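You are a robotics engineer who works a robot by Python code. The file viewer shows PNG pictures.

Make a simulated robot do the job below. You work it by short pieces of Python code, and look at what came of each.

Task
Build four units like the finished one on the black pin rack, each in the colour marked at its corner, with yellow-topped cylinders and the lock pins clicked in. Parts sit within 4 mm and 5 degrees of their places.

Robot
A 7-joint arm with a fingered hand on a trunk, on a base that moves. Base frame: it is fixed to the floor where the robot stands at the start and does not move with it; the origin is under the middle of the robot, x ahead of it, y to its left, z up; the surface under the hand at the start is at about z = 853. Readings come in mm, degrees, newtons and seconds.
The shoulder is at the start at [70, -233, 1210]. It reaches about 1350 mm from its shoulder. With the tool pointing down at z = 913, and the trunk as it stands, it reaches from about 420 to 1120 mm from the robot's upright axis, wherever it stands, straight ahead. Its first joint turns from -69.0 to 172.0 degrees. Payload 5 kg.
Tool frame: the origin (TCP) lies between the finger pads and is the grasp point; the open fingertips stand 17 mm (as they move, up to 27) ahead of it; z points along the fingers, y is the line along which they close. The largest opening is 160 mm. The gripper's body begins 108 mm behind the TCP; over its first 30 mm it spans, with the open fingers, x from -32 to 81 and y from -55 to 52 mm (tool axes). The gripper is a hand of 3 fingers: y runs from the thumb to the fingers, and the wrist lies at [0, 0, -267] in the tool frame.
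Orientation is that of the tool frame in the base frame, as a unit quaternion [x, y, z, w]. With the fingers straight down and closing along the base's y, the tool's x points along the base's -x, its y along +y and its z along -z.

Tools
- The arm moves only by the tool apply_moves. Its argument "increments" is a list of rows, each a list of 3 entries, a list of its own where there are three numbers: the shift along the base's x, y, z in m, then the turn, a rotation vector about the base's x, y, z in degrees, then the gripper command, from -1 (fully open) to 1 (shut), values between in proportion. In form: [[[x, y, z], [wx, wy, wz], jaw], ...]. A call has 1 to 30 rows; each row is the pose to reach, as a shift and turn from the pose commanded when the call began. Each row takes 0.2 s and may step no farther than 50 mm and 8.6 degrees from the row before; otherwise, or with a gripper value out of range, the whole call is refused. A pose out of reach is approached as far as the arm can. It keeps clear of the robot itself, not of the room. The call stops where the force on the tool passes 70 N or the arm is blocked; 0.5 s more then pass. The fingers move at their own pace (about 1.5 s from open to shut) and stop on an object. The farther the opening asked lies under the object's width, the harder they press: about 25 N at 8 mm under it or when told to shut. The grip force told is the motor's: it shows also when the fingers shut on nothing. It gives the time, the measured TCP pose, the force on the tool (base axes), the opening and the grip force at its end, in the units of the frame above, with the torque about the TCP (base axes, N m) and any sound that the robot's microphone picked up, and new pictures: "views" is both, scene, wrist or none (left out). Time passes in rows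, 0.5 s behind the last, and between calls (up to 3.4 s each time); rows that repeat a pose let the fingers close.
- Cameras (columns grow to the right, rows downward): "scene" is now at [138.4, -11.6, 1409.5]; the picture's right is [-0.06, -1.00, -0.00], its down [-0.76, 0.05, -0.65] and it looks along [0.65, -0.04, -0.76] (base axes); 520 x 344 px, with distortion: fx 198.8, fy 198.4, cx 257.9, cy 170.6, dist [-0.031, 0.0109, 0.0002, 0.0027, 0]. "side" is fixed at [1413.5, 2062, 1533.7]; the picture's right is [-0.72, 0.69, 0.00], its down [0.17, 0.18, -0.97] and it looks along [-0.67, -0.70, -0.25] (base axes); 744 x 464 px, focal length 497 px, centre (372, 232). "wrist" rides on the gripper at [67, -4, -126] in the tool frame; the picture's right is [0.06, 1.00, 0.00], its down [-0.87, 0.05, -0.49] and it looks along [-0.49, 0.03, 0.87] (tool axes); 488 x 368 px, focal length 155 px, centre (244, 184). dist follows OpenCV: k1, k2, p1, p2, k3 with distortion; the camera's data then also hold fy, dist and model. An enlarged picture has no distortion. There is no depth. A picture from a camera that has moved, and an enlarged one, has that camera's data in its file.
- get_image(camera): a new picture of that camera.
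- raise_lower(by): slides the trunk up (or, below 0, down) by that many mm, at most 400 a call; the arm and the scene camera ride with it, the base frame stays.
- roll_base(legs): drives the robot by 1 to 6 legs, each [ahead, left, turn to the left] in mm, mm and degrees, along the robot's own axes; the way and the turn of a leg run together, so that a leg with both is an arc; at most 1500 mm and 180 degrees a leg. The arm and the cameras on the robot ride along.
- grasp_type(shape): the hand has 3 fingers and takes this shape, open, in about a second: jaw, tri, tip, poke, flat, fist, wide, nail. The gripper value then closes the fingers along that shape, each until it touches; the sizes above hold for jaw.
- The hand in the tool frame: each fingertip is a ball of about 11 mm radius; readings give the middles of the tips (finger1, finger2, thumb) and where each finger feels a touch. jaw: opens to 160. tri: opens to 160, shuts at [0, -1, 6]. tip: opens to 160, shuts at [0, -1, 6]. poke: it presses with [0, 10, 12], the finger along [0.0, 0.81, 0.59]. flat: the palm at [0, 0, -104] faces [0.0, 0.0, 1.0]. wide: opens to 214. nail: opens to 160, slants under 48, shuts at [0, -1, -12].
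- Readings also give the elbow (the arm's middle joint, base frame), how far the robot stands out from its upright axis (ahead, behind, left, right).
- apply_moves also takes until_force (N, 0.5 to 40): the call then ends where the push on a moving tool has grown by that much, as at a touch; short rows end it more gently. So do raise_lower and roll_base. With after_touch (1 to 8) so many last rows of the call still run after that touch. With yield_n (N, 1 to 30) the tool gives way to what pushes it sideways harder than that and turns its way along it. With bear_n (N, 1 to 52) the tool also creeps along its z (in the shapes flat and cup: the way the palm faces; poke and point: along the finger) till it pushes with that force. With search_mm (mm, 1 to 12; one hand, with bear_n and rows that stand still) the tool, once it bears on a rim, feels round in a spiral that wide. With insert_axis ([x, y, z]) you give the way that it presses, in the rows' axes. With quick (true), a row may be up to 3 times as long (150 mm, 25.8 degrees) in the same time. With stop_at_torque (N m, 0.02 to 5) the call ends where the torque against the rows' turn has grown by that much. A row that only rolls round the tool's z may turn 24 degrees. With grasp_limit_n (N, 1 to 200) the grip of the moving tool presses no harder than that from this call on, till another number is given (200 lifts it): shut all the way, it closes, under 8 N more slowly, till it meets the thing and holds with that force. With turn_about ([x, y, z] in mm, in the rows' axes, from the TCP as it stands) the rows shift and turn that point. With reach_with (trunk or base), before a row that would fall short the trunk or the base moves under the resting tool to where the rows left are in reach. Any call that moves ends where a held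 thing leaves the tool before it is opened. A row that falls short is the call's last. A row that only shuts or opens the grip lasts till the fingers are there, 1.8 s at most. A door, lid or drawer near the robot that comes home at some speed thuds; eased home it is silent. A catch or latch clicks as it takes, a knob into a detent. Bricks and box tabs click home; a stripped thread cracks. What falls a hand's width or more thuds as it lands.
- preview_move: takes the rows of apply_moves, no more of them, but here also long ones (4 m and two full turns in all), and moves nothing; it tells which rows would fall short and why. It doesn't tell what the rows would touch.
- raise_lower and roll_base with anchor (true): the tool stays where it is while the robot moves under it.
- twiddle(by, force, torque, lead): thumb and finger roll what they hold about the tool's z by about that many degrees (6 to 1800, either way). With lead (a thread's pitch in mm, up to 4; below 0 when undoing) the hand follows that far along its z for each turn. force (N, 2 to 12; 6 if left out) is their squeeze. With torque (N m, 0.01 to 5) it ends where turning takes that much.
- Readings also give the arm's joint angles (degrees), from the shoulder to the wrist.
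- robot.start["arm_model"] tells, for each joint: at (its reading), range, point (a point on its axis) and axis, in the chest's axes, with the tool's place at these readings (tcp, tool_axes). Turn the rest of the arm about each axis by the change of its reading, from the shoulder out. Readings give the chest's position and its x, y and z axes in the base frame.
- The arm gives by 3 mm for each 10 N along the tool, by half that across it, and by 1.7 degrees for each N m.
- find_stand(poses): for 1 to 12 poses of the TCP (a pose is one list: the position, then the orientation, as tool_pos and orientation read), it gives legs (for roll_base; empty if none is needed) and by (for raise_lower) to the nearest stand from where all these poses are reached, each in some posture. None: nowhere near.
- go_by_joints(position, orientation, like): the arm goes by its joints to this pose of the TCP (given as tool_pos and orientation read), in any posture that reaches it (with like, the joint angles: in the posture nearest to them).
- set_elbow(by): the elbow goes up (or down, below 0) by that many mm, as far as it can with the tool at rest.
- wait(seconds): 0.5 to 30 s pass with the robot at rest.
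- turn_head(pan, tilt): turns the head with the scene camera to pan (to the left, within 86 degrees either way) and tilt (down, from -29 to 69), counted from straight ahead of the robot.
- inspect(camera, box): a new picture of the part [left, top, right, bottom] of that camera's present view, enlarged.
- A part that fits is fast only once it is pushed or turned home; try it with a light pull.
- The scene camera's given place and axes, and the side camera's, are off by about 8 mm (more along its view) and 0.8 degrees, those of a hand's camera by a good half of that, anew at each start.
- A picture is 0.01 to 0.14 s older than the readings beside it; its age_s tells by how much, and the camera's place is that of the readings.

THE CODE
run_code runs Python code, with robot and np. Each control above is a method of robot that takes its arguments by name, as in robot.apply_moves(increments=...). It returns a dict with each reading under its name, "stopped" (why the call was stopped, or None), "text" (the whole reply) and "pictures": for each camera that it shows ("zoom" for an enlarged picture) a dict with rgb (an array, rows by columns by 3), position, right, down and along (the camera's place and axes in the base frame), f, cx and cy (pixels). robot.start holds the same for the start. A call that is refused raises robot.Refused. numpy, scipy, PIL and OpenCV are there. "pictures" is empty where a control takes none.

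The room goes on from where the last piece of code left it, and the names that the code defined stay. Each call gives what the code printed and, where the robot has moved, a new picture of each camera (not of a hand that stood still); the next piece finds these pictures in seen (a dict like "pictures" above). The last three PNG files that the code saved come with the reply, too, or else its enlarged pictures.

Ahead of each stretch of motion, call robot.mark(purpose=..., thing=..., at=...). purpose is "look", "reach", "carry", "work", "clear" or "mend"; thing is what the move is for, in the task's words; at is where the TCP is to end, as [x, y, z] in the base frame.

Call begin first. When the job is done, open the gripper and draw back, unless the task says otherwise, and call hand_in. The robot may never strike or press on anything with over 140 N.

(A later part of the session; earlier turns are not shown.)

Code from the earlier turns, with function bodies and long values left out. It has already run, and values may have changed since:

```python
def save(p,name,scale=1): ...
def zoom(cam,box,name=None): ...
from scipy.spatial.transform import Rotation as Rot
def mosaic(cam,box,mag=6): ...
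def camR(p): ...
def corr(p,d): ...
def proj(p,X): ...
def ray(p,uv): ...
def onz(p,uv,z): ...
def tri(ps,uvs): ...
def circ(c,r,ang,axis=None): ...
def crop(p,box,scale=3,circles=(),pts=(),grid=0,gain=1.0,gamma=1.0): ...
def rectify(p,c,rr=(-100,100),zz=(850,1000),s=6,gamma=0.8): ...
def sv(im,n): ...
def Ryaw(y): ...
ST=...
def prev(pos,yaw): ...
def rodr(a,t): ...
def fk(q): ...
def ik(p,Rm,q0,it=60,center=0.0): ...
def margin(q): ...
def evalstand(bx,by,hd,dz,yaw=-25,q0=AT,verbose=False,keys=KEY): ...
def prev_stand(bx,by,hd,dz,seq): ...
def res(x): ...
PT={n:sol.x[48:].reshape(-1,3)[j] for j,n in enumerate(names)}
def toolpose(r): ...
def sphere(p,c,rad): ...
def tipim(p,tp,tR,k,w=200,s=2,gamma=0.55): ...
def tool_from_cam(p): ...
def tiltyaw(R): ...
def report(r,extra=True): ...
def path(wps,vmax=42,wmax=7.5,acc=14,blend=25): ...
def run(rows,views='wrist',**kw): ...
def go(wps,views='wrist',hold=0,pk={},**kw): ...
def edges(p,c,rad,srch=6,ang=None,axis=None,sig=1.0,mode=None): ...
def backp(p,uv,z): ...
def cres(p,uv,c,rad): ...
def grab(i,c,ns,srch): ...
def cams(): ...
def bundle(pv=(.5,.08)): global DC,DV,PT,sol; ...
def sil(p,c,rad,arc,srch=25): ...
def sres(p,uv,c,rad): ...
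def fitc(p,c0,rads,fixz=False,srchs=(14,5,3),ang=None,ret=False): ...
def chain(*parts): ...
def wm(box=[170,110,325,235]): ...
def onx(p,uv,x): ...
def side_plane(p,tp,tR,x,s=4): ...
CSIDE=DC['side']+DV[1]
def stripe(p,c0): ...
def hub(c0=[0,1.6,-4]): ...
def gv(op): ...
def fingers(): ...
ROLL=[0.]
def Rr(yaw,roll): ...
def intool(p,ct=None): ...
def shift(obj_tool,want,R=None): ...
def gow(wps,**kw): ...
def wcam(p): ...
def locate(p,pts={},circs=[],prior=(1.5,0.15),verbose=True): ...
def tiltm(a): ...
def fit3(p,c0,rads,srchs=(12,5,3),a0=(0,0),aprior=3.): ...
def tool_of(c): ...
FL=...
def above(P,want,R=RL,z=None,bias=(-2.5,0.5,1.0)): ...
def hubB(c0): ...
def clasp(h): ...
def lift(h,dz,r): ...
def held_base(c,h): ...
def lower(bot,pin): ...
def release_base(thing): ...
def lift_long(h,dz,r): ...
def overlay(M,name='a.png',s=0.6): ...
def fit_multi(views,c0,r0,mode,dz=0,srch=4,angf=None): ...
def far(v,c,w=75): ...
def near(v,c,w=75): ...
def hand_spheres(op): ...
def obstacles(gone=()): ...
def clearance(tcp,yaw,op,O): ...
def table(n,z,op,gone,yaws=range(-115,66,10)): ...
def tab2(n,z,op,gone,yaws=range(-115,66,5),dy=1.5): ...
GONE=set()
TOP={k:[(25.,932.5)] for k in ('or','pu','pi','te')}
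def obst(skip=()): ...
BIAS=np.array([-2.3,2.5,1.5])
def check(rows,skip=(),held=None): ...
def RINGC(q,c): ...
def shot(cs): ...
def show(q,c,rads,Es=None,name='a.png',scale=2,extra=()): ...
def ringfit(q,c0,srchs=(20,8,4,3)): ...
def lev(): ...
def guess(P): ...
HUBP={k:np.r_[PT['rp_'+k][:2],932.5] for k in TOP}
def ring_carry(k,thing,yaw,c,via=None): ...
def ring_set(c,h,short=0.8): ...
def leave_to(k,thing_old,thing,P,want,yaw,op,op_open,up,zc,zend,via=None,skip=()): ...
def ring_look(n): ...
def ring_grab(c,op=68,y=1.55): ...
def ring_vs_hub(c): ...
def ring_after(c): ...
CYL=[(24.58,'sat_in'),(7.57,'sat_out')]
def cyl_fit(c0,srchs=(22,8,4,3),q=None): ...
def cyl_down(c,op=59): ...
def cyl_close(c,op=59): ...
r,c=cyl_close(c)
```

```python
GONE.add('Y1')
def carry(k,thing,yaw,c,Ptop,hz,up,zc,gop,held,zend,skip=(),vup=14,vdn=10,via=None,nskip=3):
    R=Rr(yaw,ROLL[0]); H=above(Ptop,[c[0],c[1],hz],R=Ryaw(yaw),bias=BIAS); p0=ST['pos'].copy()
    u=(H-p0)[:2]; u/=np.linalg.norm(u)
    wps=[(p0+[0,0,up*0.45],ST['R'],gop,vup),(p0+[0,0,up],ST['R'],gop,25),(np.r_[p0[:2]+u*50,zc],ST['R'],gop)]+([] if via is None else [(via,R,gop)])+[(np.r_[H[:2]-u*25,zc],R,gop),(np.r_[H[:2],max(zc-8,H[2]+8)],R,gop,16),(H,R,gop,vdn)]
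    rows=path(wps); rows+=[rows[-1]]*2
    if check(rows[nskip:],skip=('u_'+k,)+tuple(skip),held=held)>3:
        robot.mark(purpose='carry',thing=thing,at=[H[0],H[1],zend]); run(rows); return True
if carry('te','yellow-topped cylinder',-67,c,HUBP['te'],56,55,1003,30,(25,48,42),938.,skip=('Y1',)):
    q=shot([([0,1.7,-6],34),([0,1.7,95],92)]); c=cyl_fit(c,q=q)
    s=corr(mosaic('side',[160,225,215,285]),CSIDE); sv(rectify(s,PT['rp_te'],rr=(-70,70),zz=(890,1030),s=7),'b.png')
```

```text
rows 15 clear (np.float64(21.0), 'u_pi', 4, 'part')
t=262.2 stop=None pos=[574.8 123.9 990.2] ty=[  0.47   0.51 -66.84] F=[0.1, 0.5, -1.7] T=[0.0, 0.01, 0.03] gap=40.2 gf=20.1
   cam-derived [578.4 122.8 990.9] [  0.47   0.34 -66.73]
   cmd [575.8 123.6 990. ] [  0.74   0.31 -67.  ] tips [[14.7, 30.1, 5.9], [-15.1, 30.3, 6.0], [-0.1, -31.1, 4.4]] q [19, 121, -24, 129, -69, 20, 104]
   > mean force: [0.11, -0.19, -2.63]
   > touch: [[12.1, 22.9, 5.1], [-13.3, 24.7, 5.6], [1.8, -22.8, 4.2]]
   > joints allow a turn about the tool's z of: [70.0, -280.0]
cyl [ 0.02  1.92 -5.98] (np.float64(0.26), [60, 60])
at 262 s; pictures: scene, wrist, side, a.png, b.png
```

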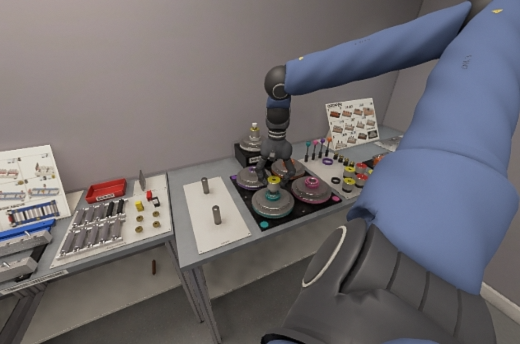

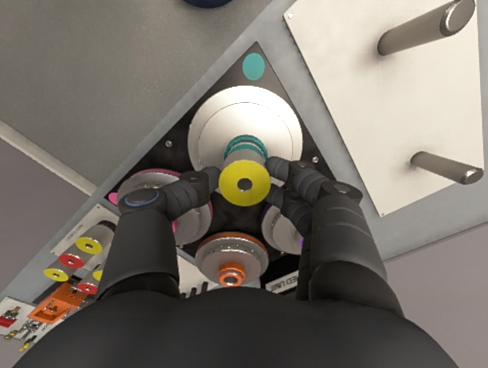

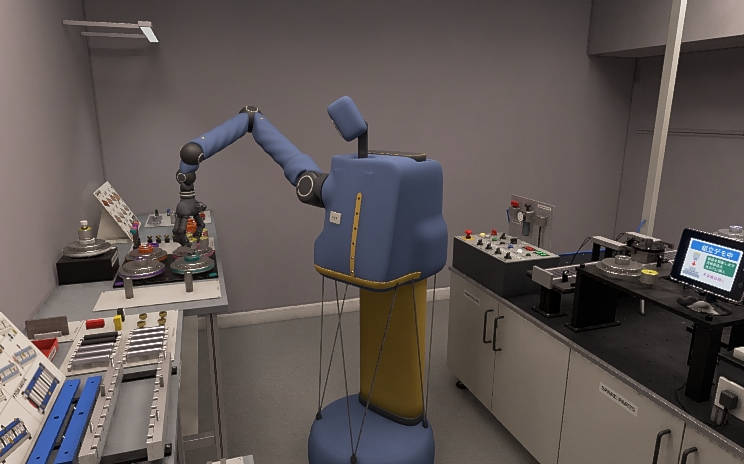

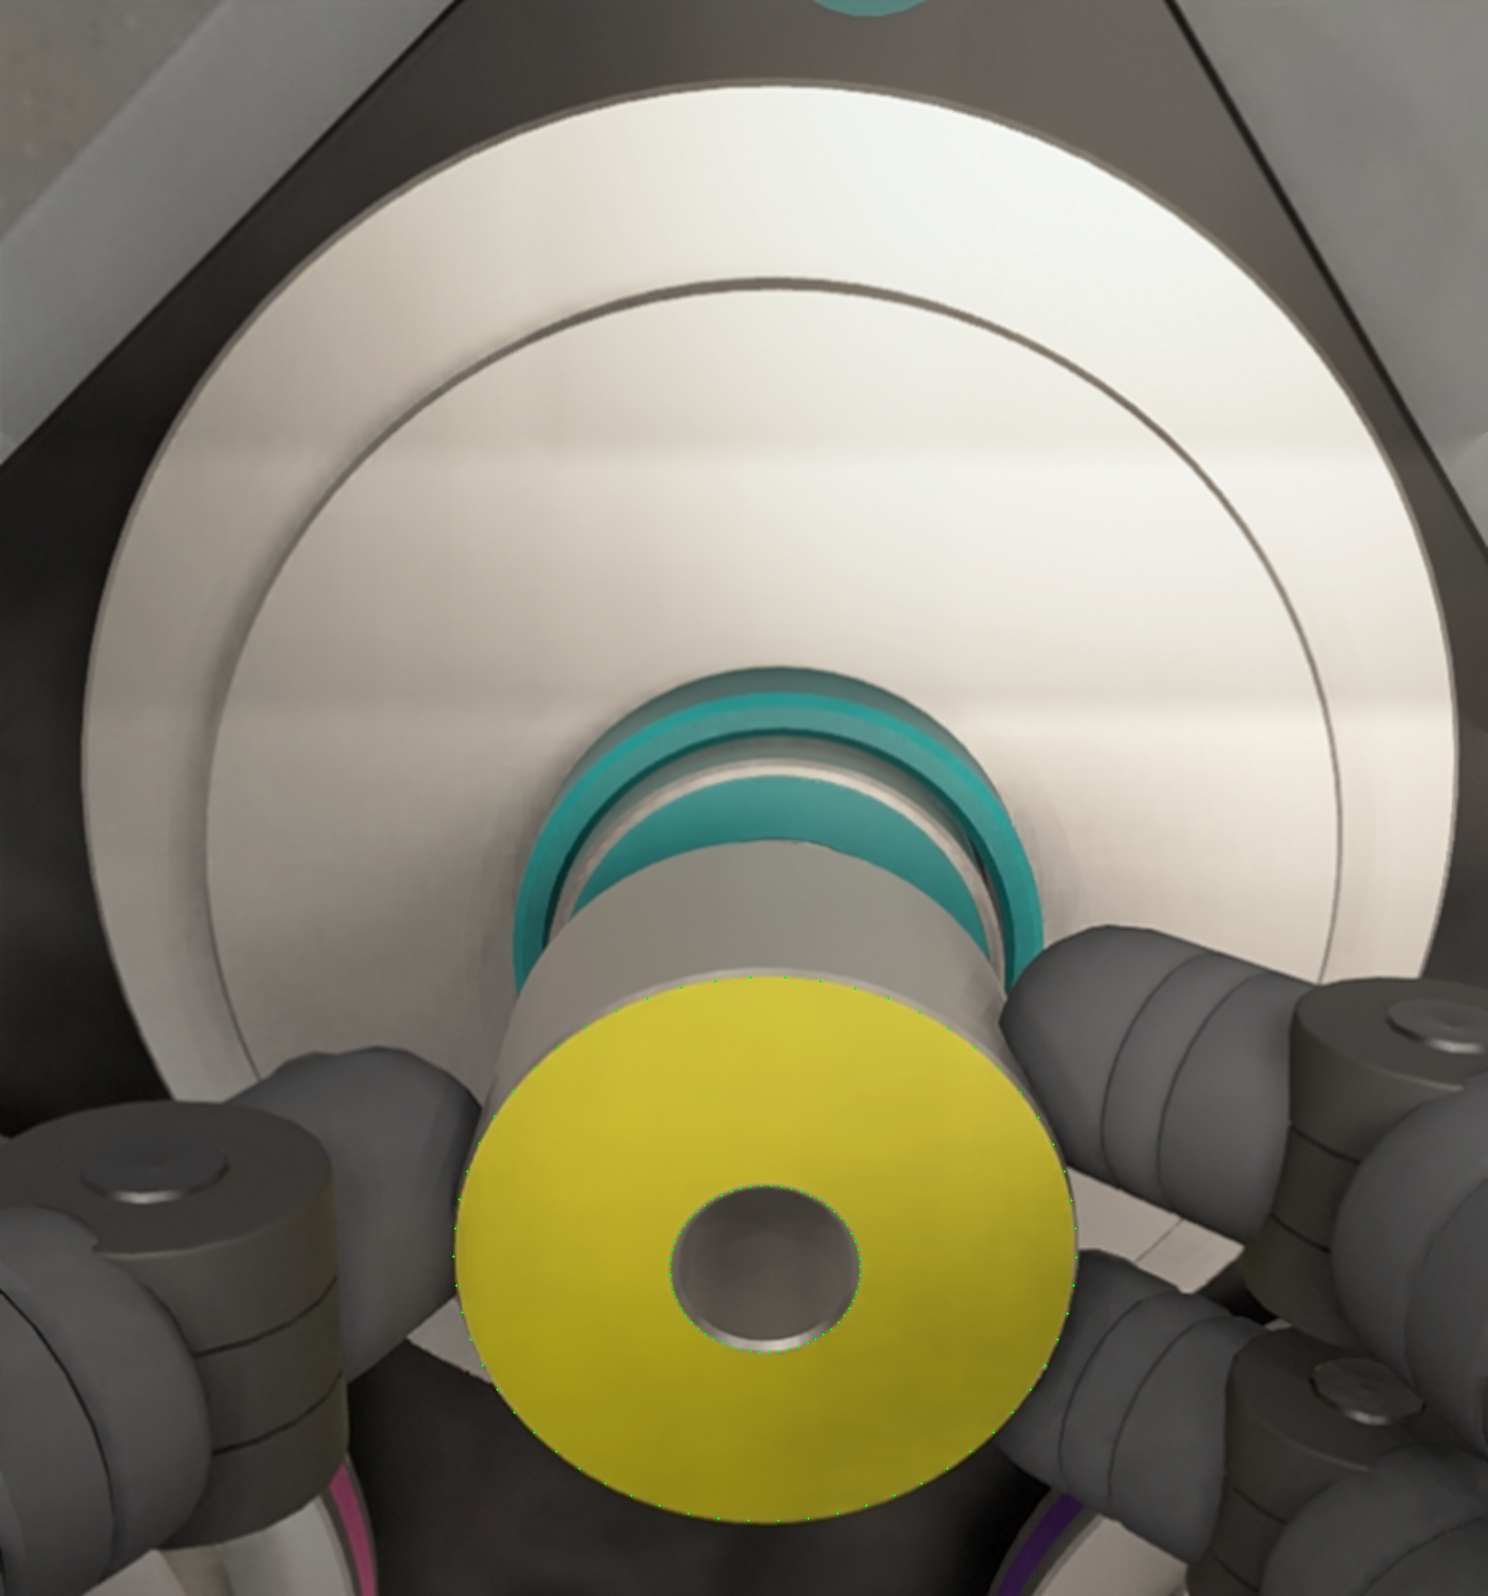

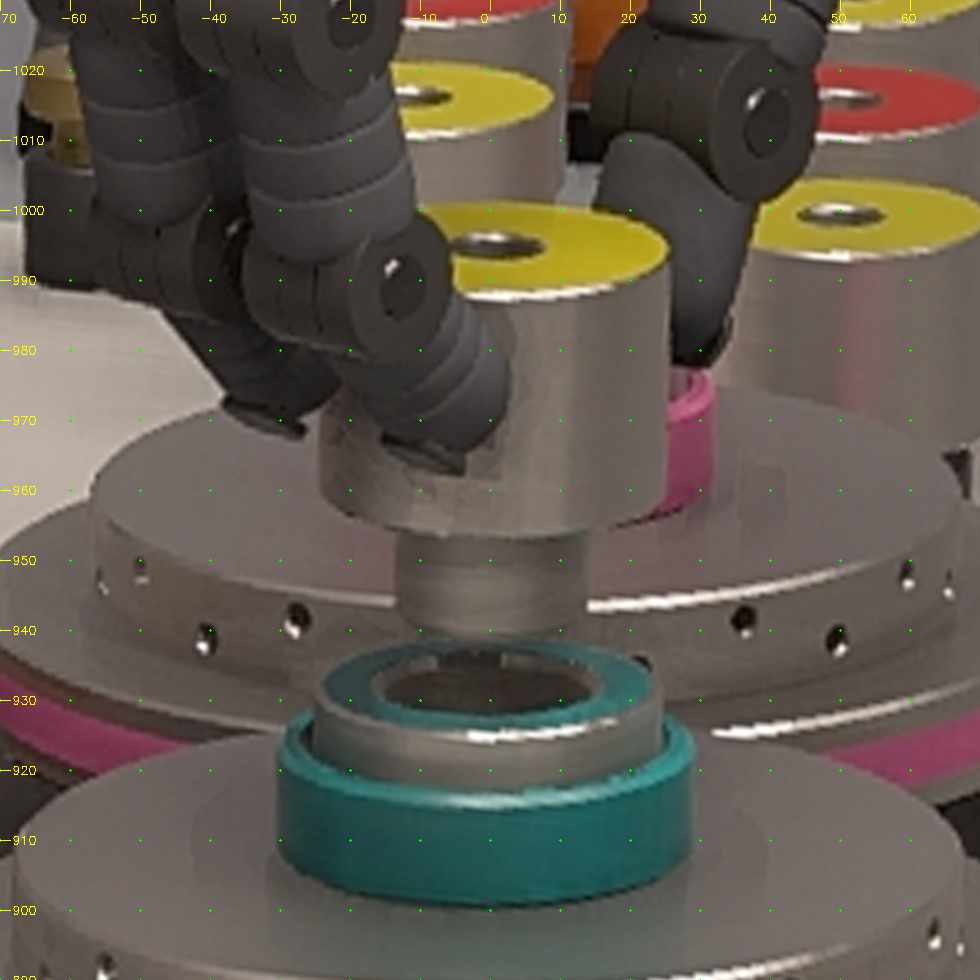

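```python
def BASEC(q,h,w=60): return [(23.35,'sat_in',0,near(q,h,w)),(FL[0],'dark_out',-FL[1],near(q,h,105)),(67.02,'dark_out',23.77,near(q,h,100))]
def base_fit(q,h0,w=60):
    h=np.array(h0,float); h,qq=fitc(q,h,BASEC(q,h,w)[:2],srchs=(20,10),fixz=True); h,qq=fitc(q,h,BASEC(q,h,w),srchs=(8,4,3)); print('base',h.round(2),qq); return h
h=base_fit(q,[0,1.7,56]); show(q,c,CYL,extra=[(h,BASEC(q,h))],scale=1)
print(FL)
```

```text
base [-0.37  3.92 56.57] (np.float64(0.25), [31, 52, 51])
[ 85.53833838 -39.06441589]
at 262 s; pictures: a.png
```

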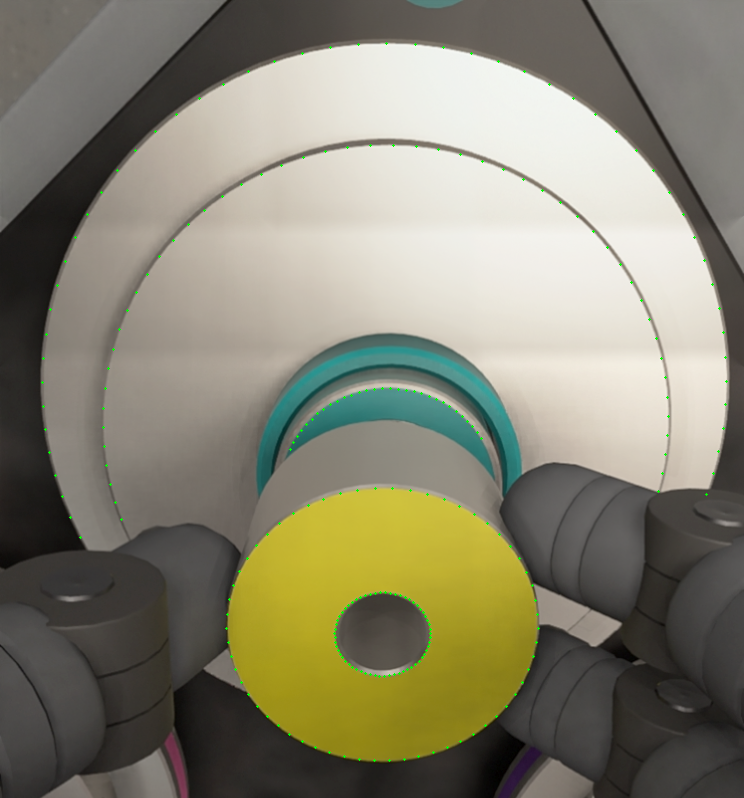

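```python
def cyl_set(c,h):
    d=shift(h,[c[0],c[1]+0.2,h[2]]); P=ST['pos']+d; Rc=ST['R']; zf=P[2]-(h[2]-c[2]-35); z0=zf+17
    r=go([([P[0],P[1],z0+4],Rc,30,4),([P[0],P[1],z0-4],Rc,30,3),([P[0],P[1],zf+3],Rc,30,5),([P[0],P[1],zf-1.0],Rc,30,1.5)],until_force=5,pk=dict(blend=2))
    ST['R']=Rc; print('z0 %.1f zf %.1f'%(z0,zf))
    q=shot([([0,1.7,-6],34),([0,1.7,68],92)]); c=cyl_fit(c,q=q); h=c+[0,0,35]
    B=BASEC(q,h)[1:]; h,qq=fitc(q,h,B,srchs=(12,5,3)); print('base',h.round(2),qq,'gap',(h-c-[0,0,35]).round(2)); show(q,c,CYL,extra=[(h,B)],scale=1)
    return r,c,h
r,c,h=cyl_set(c,h)
```

```text
t=264.8 stop=stopped in row 9: the force on the tool changed by as much as was asked; the commanded pose now lies on the row's line, as far along as the tool got pos=[577.5 123.7 963.5] ty=[  0.47   0.51 -66.84] F=[0.9, 0.7, -0.3] T=[0.02, 0.02, -0.02] gap=40.3 gf=20.1
   cam-derived [579.7 122.5 962.7] [  0.39   0.45 -66.71]
   cmd [577.5 123.7 963.5] [  0.47   0.51 -66.84] tips [[14.7, 30.1, 5.9], [-15.1, 30.3, 6.0], [-0.1, -31.1, 4.4]] q [18, 119, -26, 129, -68, 17, 104]
   > touch: [[12.4, 22.8, 6.0], [-13.0, 24.2, 6.4], [0.1, -23.0, 5.2]]
   > joints allow a turn about the tool's z of: [70.0, -280.0]
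   > stopped in row 9: the force on the tool changed by as much as was asked; the commanded pose now lies on the row's line, as far along as the tool got
z0 979.5 zf 962.5
cyl [-0.38  1.96 -5.49] (np.float64(0.01), [60, 60])
base [ 0.65  2.15 29.43] (np.float64(0.23), [46, 46]) gap [ 1.02  0.2  -0.08]
at 265 s; pictures: scene, wrist, side, a.png
```

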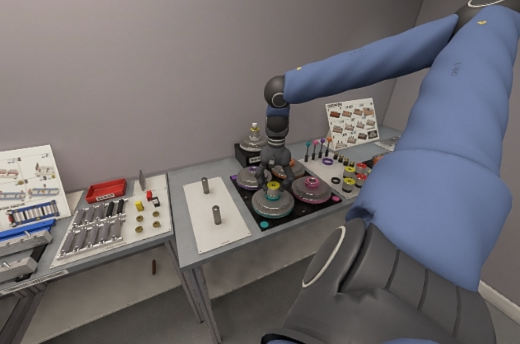

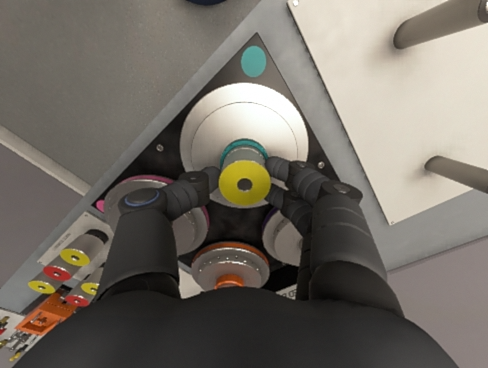

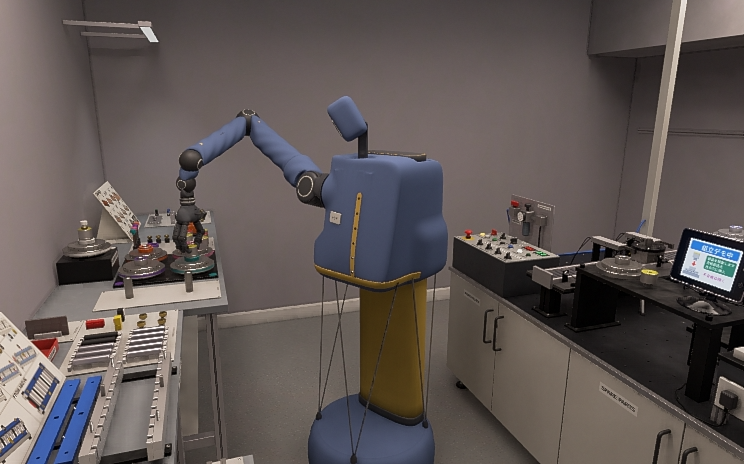

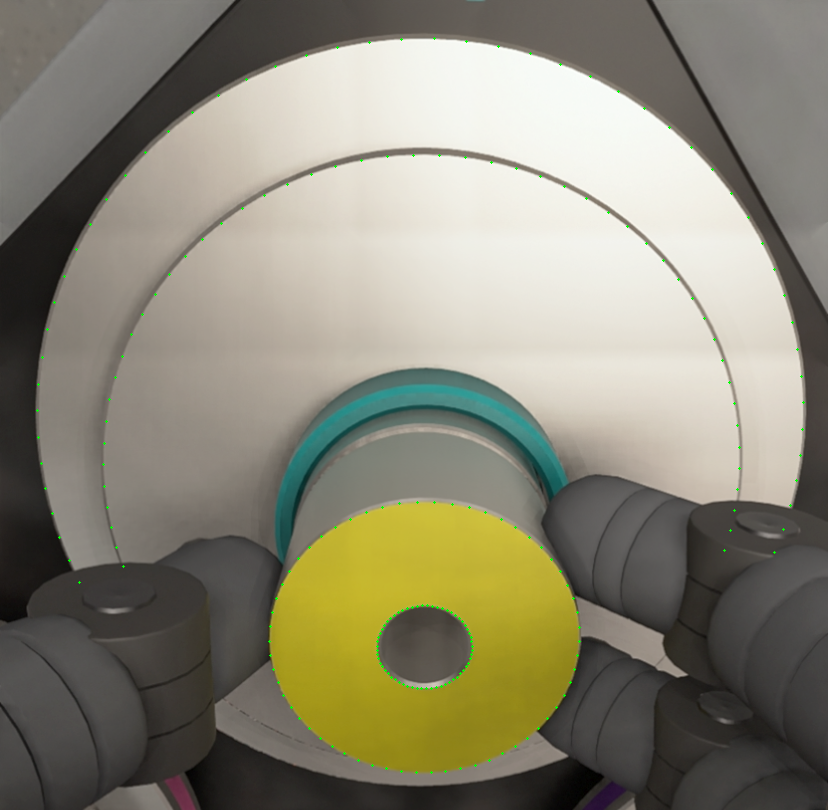

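```python
TOP['te'].append((25,967.5))
def leave_to(k,thing_old,thing,P,want,yaw,op,op_open,up,zc,zend,via=None,skip=(),vdn=12,dzg=-6):
    "let go, rise, and go to the hover over the next part"
    R=Rr(yaw,ROLL[0]); H=above(P,want,R=Ryaw(yaw),bias=BIAS); p0=ST['pos'].copy(); u=(H-p0)[:2]; u/=np.linalg.norm(u)
    wps=[(p0+[0,0,up],ST['R'],op_open,25),(np.r_[p0[:2]+u*40,zc],ST['R'],op_open)]+([] if via is None else [(via,R,op)])+[(np.r_[H[:2]-u*40,max(zend,H[2]+25)],R,op),(H+[0,0,18],R,op,24),(H,R,op,vdn)]
    rows=chain(('grip',op_open),wps,('hold',2))
    if check(rows,skip=('rp_'+k,'u_'+k)+tuple(skip))>4 and check(rows[3:],skip=tuple(skip))>2:
        robot.mark(purpose='clear',thing=thing_old,at=(p0+[0,0,up]).tolist()); 
        run(chain(('grip',op_open)),views='none')
        robot.mark(purpose='reach',thing=thing,at=(np.r_[H[:2],P[2]+dzg]).tolist())
        run(chain(wps,('hold',2))); return True
if leave_to('te','yellow-topped cylinder','yellow-topped cylinder',PT['Y2'],[0,1.65,26],-67,59,59,36,1003,965): c=cyl_fit(guess(PT['Y2']))
```

```text
rows 20 clear (np.float64(15.0), 'Y2', 17, 'hand')
rows 17 clear (np.float64(-3.4), 'u_te', 0, 'hand')
at 265 s; pictures: none, as the robot has not moved
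```

```python
def check(rows,skip=(),held=None,start=0):
    O=obst(skip); best=(1e9,); prev=[[0,0,0],[0,0,0],ST['g']]
    for i,row in enumerate(rows):
        for t in ((0.33,0.66,1) if i>=start else ()):
            d,w,g=[np.array(a)*(1-t)+np.array(b)*t for a,b in zip(prev,row)]
            P=ST['pos']+d*1000-BIAS; yaw=tiltyaw(Rot.from_rotvec(np.radians(w))*ST['R'])[2]; op=(1-g)*80
            if held is not None: op=max(op,held[2])
            c,n=clearance(P,yaw,op,O)
            if c<best[0]: best=(round(c,1),n,i,'hand')
            if held is not None:
                for n,xy,r_,top in O:
                    c=np.hypot(max(np.linalg.norm(P[:2]-xy)-r_-held[0],0),max(P[2]-held[1]-top,0))
                    if c<best[0]: best=(round(c,1),n,i,'part')
        prev=row
    print('rows',len(rows),'clear',best); return best[0]
def leave_to(k,thing_old,thing,P,want,yaw,op,op_open,up,zc,zend,via=None,skip=(),vdn=12,dzg=-6):
    "let go, rise, and go to the hover over the next part"
    R=Rr(yaw,ROLL[0]); H=above(P,want,R=Ryaw(yaw),bias=BIAS); p0=ST['pos'].copy(); u=(H-p0)[:2]; u/=np.linalg.norm(u)
    wps=[(p0+[0,0,up],ST['R'],op_open,25),(np.r_[p0[:2]+u*40,zc],ST['R'],op_open)]+([] if via is None else [(via,R,op)])+[(np.r_[H[:2]-u*40,max(zend,H[2]+25)],R,op),(H+[0,0,18],R,op,24),(H,R,op,vdn)]
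    rows=chain(('grip',op_open),wps,('hold',2))
    if check(rows,skip=('rp_'+k,'u_'+k)+tuple(skip))>4 and check(rows,skip=tuple(skip),start=3)>2:
        robot.mark(purpose='clear',thing=thing_old,at=(p0+[0,0,up]).tolist()); 
        run(chain(('grip',op_open)),views='none')
        robot.mark(purpose='reach',thing=thing,at=(np.r_[H[:2],P[2]+dzg]).tolist())
        run(chain(wps,('hold',2))); return True
def carry(k,thing,yaw,c,Ptop,hz,up,zc,gop,held,zend,skip=(),vup=14,vdn=10,via=None,nskip=3):
    R=Rr(yaw,ROLL[0]); H=above(Ptop,[c[0],c[1],hz],R=Ryaw(yaw),bias=BIAS); p0=ST['pos'].copy()
    u=(H-p0)[:2]; u/=np.linalg.norm(u)
    wps=[(p0+[0,0,up*0.45],ST['R'],gop,vup),(p0+[0,0,up],ST['R'],gop,25),(np.r_[p0[:2]+u*50,zc],ST['R'],gop)]+([] if via is None else [(via,R,gop)])+[(np.r_[H[:2]-u*25,zc],R,gop),(np.r_[H[:2],max(zc-8,H[2]+8)],R,gop,16),(H,R,gop,vdn)]
    rows=path(wps); rows+=[rows[-1]]*2
    if check(rows,skip=tuple(skip),held=held,start=nskip)>3:
        robot.mark(purpose='carry',thing=thing,at=[H[0],H[1],zend]); run(rows); return True
if leave_to('te','yellow-topped cylinder','yellow-topped cylinder',PT['Y2'],[0,1.65,26],-67,59,59,42,1010,965): c=cyl_fit(guess(PT['Y2']))
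```

```text
rows 20 clear (np.float64(15.0), 'Y2', 17, 'hand')
rows 20 clear (np.float64(15.0), 'Y2', 17, 'hand')
t=266.1 stop=None pos=[577.4 123.9 963.2] ty=[  0.47   0.51 -66.84] F=[0.1, 0.8, 0.2] T=[0.01, 0.01, 0.04] gap=58.4 gf=0.0
   cmd [577.5 123.7 963.5] [  0.74   0.31 -67.  ] tips [[15.1, 40.2, 6.9], [-14.6, 40.1, 7.4], [-0.7, -41.2, 4.9]] q [18, 119, -26, 129, -68, 17, 104]
   > mean force: [-0.01, 0.0, 0.58]
   > joints allow a turn about the tool's z of: [70.0, -280.0]
t=269.9 stop=None pos=[ 411.9 -295.5  934.9] ty=[  0.47   0.51 -66.84] F=[1.1, 0.3, 0.5] T=[0.02, 0.01, 0.0] gap=58.5 gf=0.1
   cam-derived [ 414.4 -295.9  935.8] [  0.54   0.34 -66.71]
   cmd [ 412.2 -293.2  934.9] [  0.74   0.31 -67.  ] tips [[15.1, 40.2, 6.9], [-14.6, 40.1, 7.4], [-0.7, -41.2, 4.9]] q [29, 125, -68, 89, -56, 31, 53]
   > mean force: [-0.01, 0.0, -0.11]
   > joints allow a turn about the tool's z of: [130.0, -290.0]
cyl [ 1.51  3.47 25.79] (np.float64(0.02), [60, 60])
at 270 s; pictures: scene, wrist, side, a.png
```

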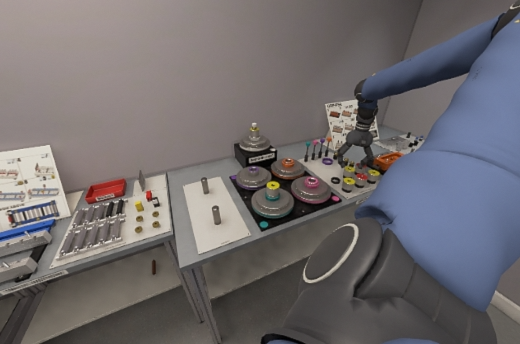

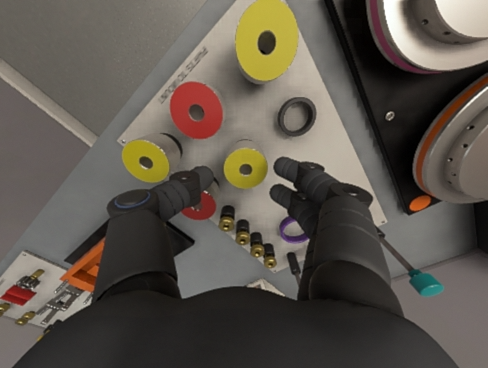

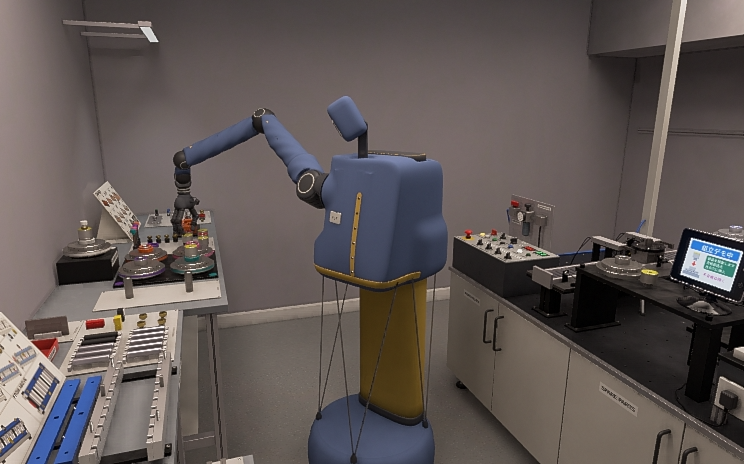

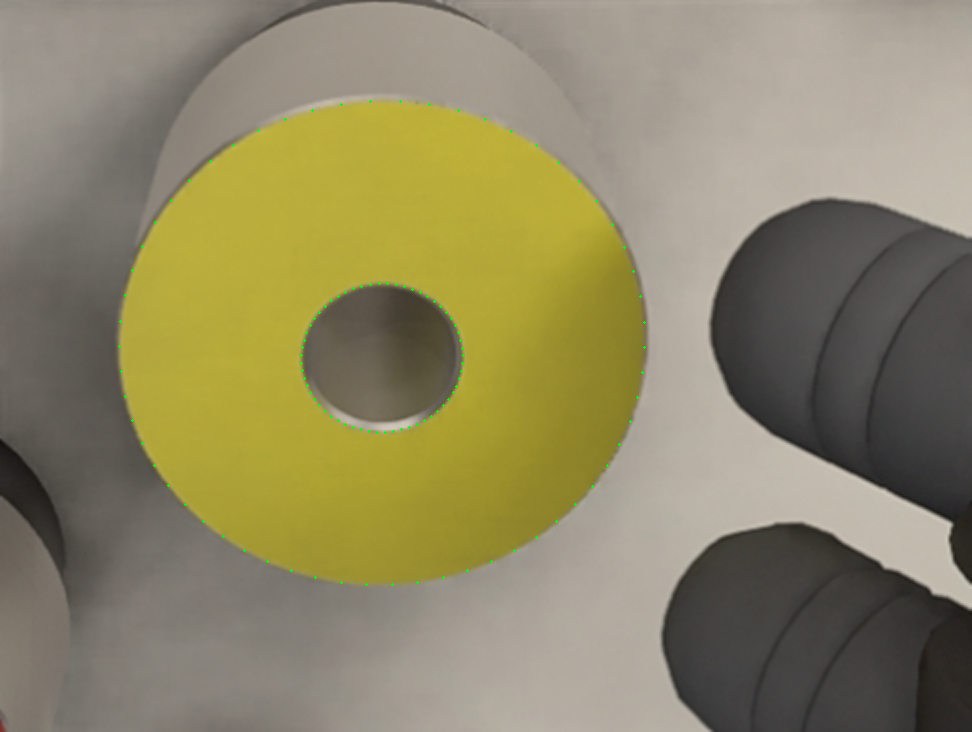

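```python
c=cyl_down(c-[0.6,0.3,0])
r,c=cyl_close(c)
def cyl_hover(c):
    q=shot([([0,1.7,-6],34),([0,1.7,95],92)]); c=cyl_fit(c+[0.2,0.2,0.3],q=q); h=base_fit(q,[0,1.7,56]); show(q,c,CYL,extra=[(h,BASEC(q,h))],scale=1); return c,h
if 38<r['finger_gap']<44:
    GONE.add('Y2')
    if carry('or','yellow-topped cylinder',-67,c,HUBP['or'],56,55,1000,30,(25,48,42),938.,skip=('Y2',)): c,h=cyl_hover(c)
```

```text
t=271.0 stop=None pos=[ 414.1 -292.9  902.4] ty=[  0.47   0.51 -66.84] F=[-0.3, -0.7, 0.1] T=[-0.03, 0.01, -0.02] gap=58.5 gf=0.1
   cam-derived [ 416.  -294.4  902.2] [  0.5    0.24 -66.82]
   cmd [ 413.3 -291.8  902.6] [  0.74   0.31 -67.  ] tips [[15.1, 40.2, 6.9], [-14.6, 40.1, 7.4], [-0.7, -41.2, 4.9]] q [30, 123, -70, 89, -55, 29, 54]
   > joints allow a turn about the tool's z of: [130.0, -290.0]
cyl [ 0.23  1.41 -7.02] (np.float64(0.02), [60, 60])
t=272.1 stop=None pos=[ 414.2 -292.8  902.4] ty=[  0.47   0.51 -66.84] F=[0.1, -0.8, -0.3] T=[-0.01, 0.03, 0.0] gap=42.0 gf=20.1
   cam-derived [ 416.  -294.3  902.3] [  0.52   0.21 -66.81]
   cmd [ 413.3 -291.8  902.6] [  0.74   0.31 -67.  ] tips [[15.0, 31.5, 6.0], [-14.7, 30.8, 6.0], [0.4, -31.4, 3.7]] q [30, 123, -70, 89, -55, 29, 54]
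   > mean force: [-0.17, -0.06, 0.38]
   > touch: [[12.1, 22.9, 5.7], [-12.4, 24.0, 6.5], [0.3, -22.8, 4.1]]
   > joints allow a turn about the tool's z of: [130.0, -290.0]
cyl [ 0.27  1.89 -7.1 ] (np.float64(0.01), [60, 60])
rows 17 clear (np.float64(8.0), 'u_or', 14, 'part')
t=275.6 stop=None pos=[ 670.6 -135.   989.1] ty=[  0.47   0.51 -66.84] F=[-0.1, -0.3, -1.1] T=[0.04, -0.02, 0.0] gap=41.9 gf=19.8
   cam-derived [ 671.6 -135.2  990.4] [  0.4    0.32 -66.87]
   cmd [ 670.  -134.2  990. ] [  0.74   0.31 -67.  ] tips [[15.0, 31.5, 6.0], [-14.7, 30.8, 6.0], [0.4, -31.4, 3.7]] q [4, 118, -25, 91, -69, 28, 72]
   > mean force: [-0.37, 0.15, -2.46]
   > touch: [[12.5, 22.8, 6.0], [-11.6, 22.6, 6.1], [0.0, -22.6, 3.9]]
   > joints allow a turn about the tool's z of: [100.0, -270.0]
cyl [ 0.23  1.78 -7.14] (np.float64(0.25), [60, 60])
base [ 1.22  3.69 55.77] (np.float64(0.25), [31, 52, 51])
at 276 s; pictures: scene, wrist, side, a.png
```

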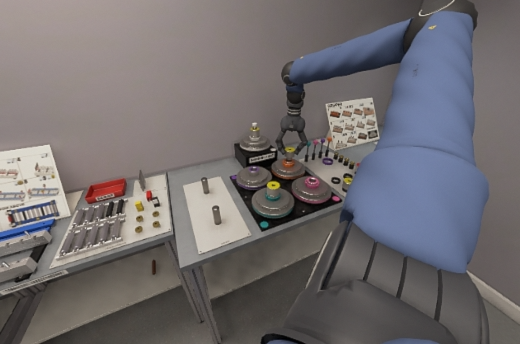

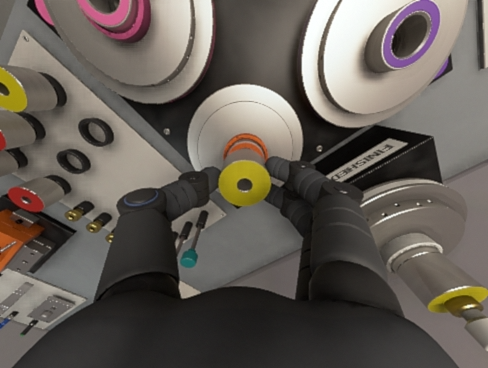

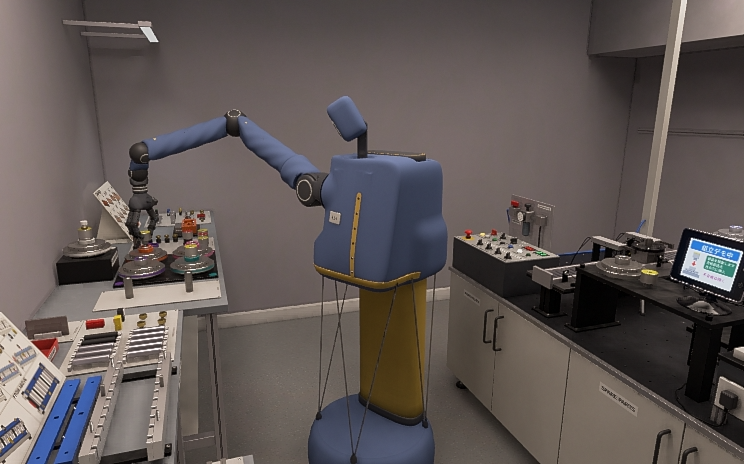

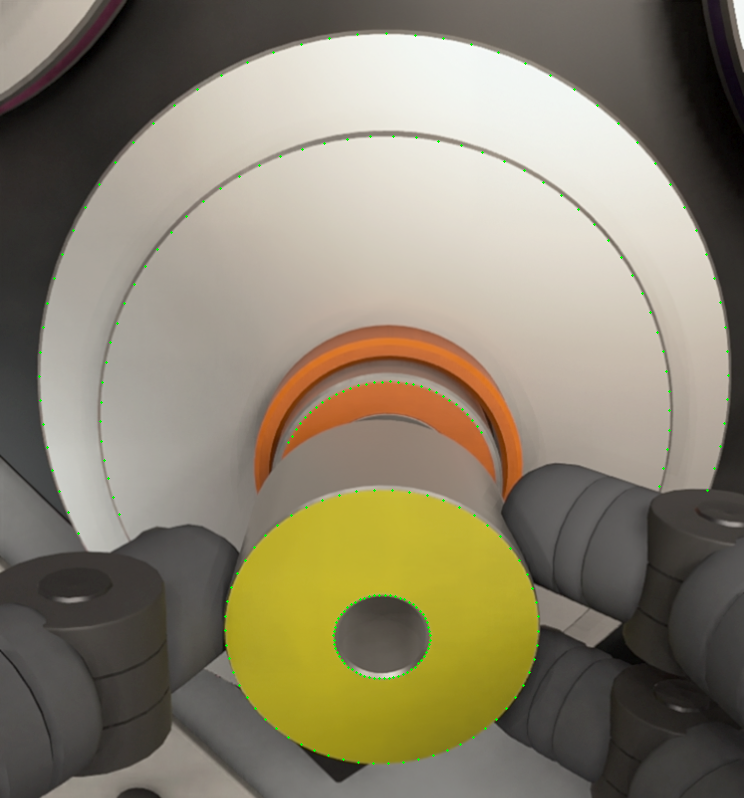

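```python
r,c,h=cyl_set(c,h)
```

```text
t=278.3 stop=None pos=[ 670.9 -132.   962.5] ty=[  0.57   0.45 -66.84] F=[0.7, 0.1, 1.8] T=[0.06, -0.02, 0.01] gap=41.9 gf=19.1
   cam-derived [ 673.1 -132.3  961.4] [  0.55   0.46 -66.65]
   cmd [ 671.1 -132.7  961.1] [  0.74   0.31 -67.  ] tips [[15.0, 31.5, 6.0], [-14.7, 30.8, 6.0], [0.4, -31.4, 3.7]] q [4, 116, -25, 92, -68, 26, 73]
   > touch: [[11.2, 23.2, 6.2], [-11.9, 24.5, 6.1], [-0.2, -23.1, 3.4]]
   > joints allow a turn about the tool's z of: [100.0, -280.0]
z0 979.1 zf 962.1
cyl [ 0.05  1.78 -7.09] (np.float64(0.02), [60, 60])
base [-0.31  1.85 27.86] (np.float64(0.25), [49, 47]) gap [-0.36  0.07 -0.04]
at 278 s; pictures: scene, wrist, side, a.png
```

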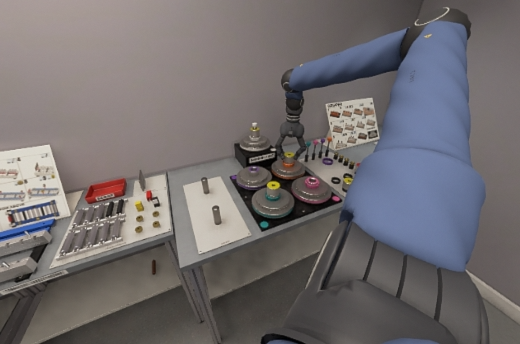

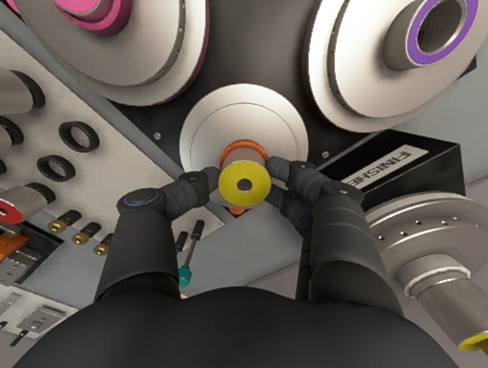

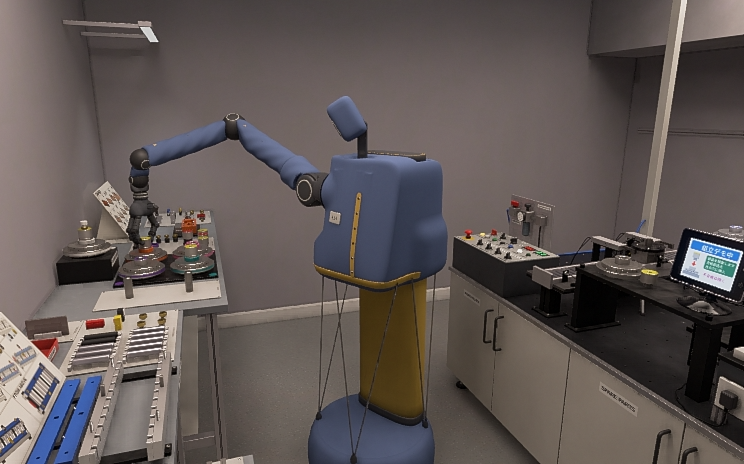

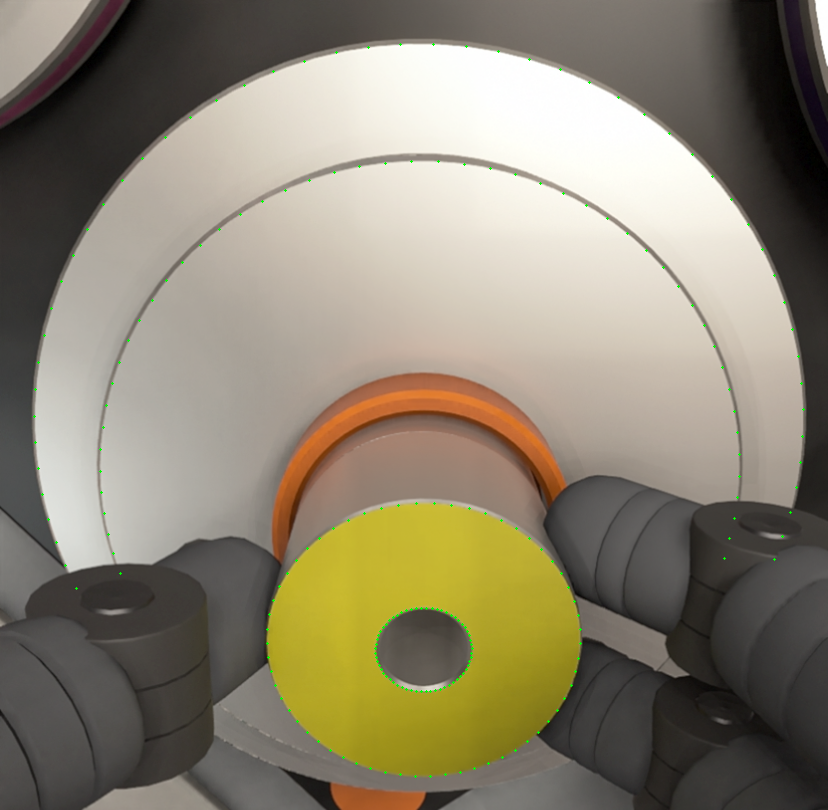

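```python
TOP['or'].append((25,967.5))
if leave_to('or','yellow-topped cylinder','yellow-topped cylinder',PT['Y3'],[0,1.65,26],-67,59,59,42,1008,965): c=cyl_fit(guess(PT['Y3']))
```

```text
rows 17 clear (np.float64(15.1), 'Y3', 16, 'hand')
rows 17 clear (np.float64(12.2), 'u_or', 5, 'hand')
t=280.4 stop=None pos=[ 671.1 -132.4  962.6] ty=[  0.47   0.51 -66.84] F=[0.6, 0.4, 0.3] T=[-0.01, 0.0, -0.03] gap=59.6 gf=0.1
   cmd [ 671.1 -132.7  961.1] [  0.74   0.31 -67.  ] tips [[14.9, 40.2, 6.2], [-14.9, 40.0, 6.3], [-0.2, -40.7, 4.3]] q [4, 116, -25, 92, -68, 26, 73]
   > mean force: [-0.16, 0.3, 0.09]
   > joints allow a turn about the tool's z of: [100.0, -280.0]
t=284.2 stop=None pos=[ 376.9 -189.9  933.6] ty=[  0.57   0.45 -66.84] F=[0.0, -0.3, -1.0] T=[0.0, -0.03, 0.01] gap=59.6 gf=0.0
   cam-derived [ 379.  -190.8  933.4] [  0.55   0.33 -66.74]
   cmd [ 377.8 -189.1  935. ] [  0.74   0.31 -67.  ] tips [[14.9, 40.2, 6.2], [-14.9, 40.0, 6.3], [-0.2, -40.7, 4.3]] q [36, 132, -71, 106, -55, 24, 62]
   > mean force: [0.29, 0.19, -0.3]
   > joints allow a turn about the tool's z of: [110.0, -260.0]
cyl [ 0.64  3.29 25.26] (np.float64(0.0), [60, 60])
at 284 s; pictures: scene, wrist, side, a.png
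```

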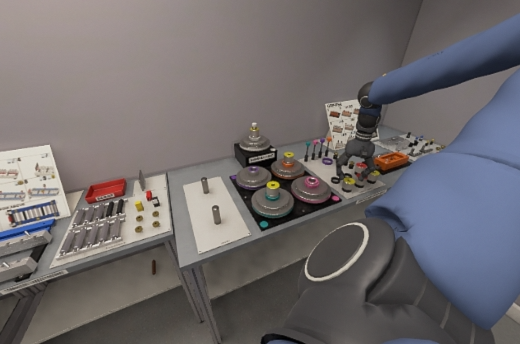

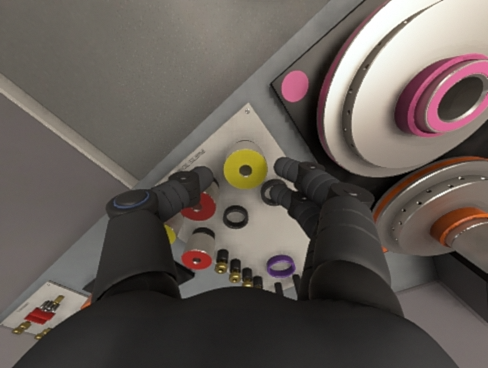

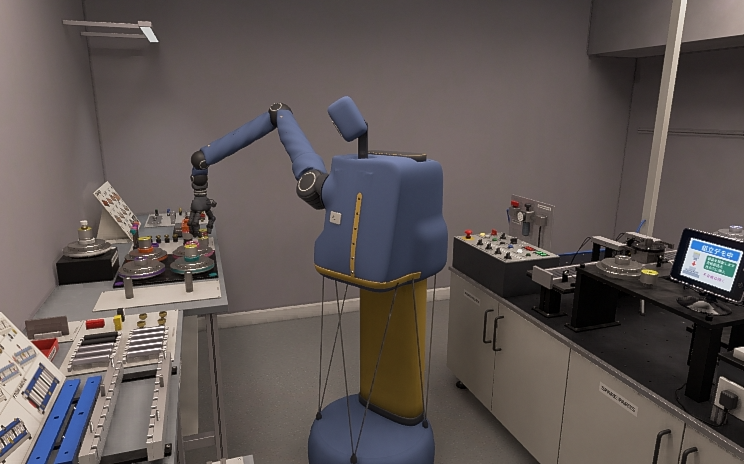

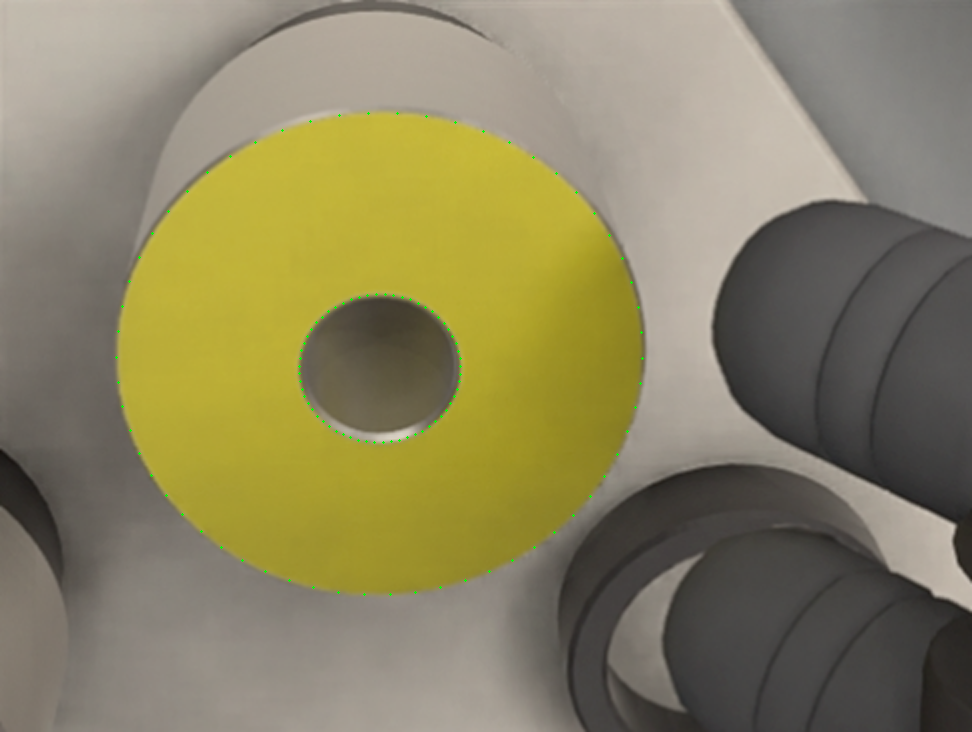

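```python
c=cyl_down(c-[0.2,0.5,0])
r,c=cyl_close(c)
if 38<r['finger_gap']<44:
    GONE.add('Y3')
    if carry('pi','yellow-topped cylinder',-60,c,HUBP['pi'],56,55,1000,30,(25,48,42),938.,skip=('Y3',)): c,h=cyl_hover(c)
```

```text
t=285.3 stop=None pos=[ 379.  -188.4  903.2] ty=[  0.47   0.51 -66.84] F=[-0.3, 0.3, -0.7] T=[-0.03, 0.02, 0.0] gap=59.6 gf=0.0
   cam-derived [ 381.2 -187.6  902.4] [  0.57   0.4  -66.75]
   cmd [ 378.7 -188.3  903.2] [  0.74   0.31 -67.  ] tips [[14.9, 40.2, 6.2], [-14.9, 40.0, 6.3], [-0.2, -40.7, 4.3]] q [37, 130, -73, 106, -54, 22, 62]
   > joints allow a turn about the tool's z of: [110.0, -260.0]
cyl [-0.09  1.13 -6.31] (np.float64(0.01), [60, 60])
t=286.4 stop=None pos=[ 379.1 -188.4  903.2] ty=[  0.57   0.45 -66.84] F=[-1.1, 0.0, 0.0] T=[0.01, 0.02, 0.0] gap=44.1 gf=20.4
   cam-derived [ 381.2 -187.5  902.4] [  0.6    0.35 -66.75]
   cmd [ 378.7 -188.3  903.2] [  0.74   0.31 -67.  ] tips [[14.5, 30.6, 6.2], [-15.0, 32.6, 6.8], [-0.5, -33.0, 4.2]] q [37, 130, -73, 106, -54, 22, 62]
   > mean force: [-0.34, -0.09, 0.1]
   > touch: [[11.4, 24.0, 5.3], [-11.4, 25.4, 5.0], [1.1, -22.8, 4.9]]
   > joints allow a turn about the tool's z of: [110.0, -260.0]
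cyl [-0.01  2.24 -6.43] (np.float64(0.24), [60, 60])
at 286 s; pictures: scene, wrist, side, a.png
```

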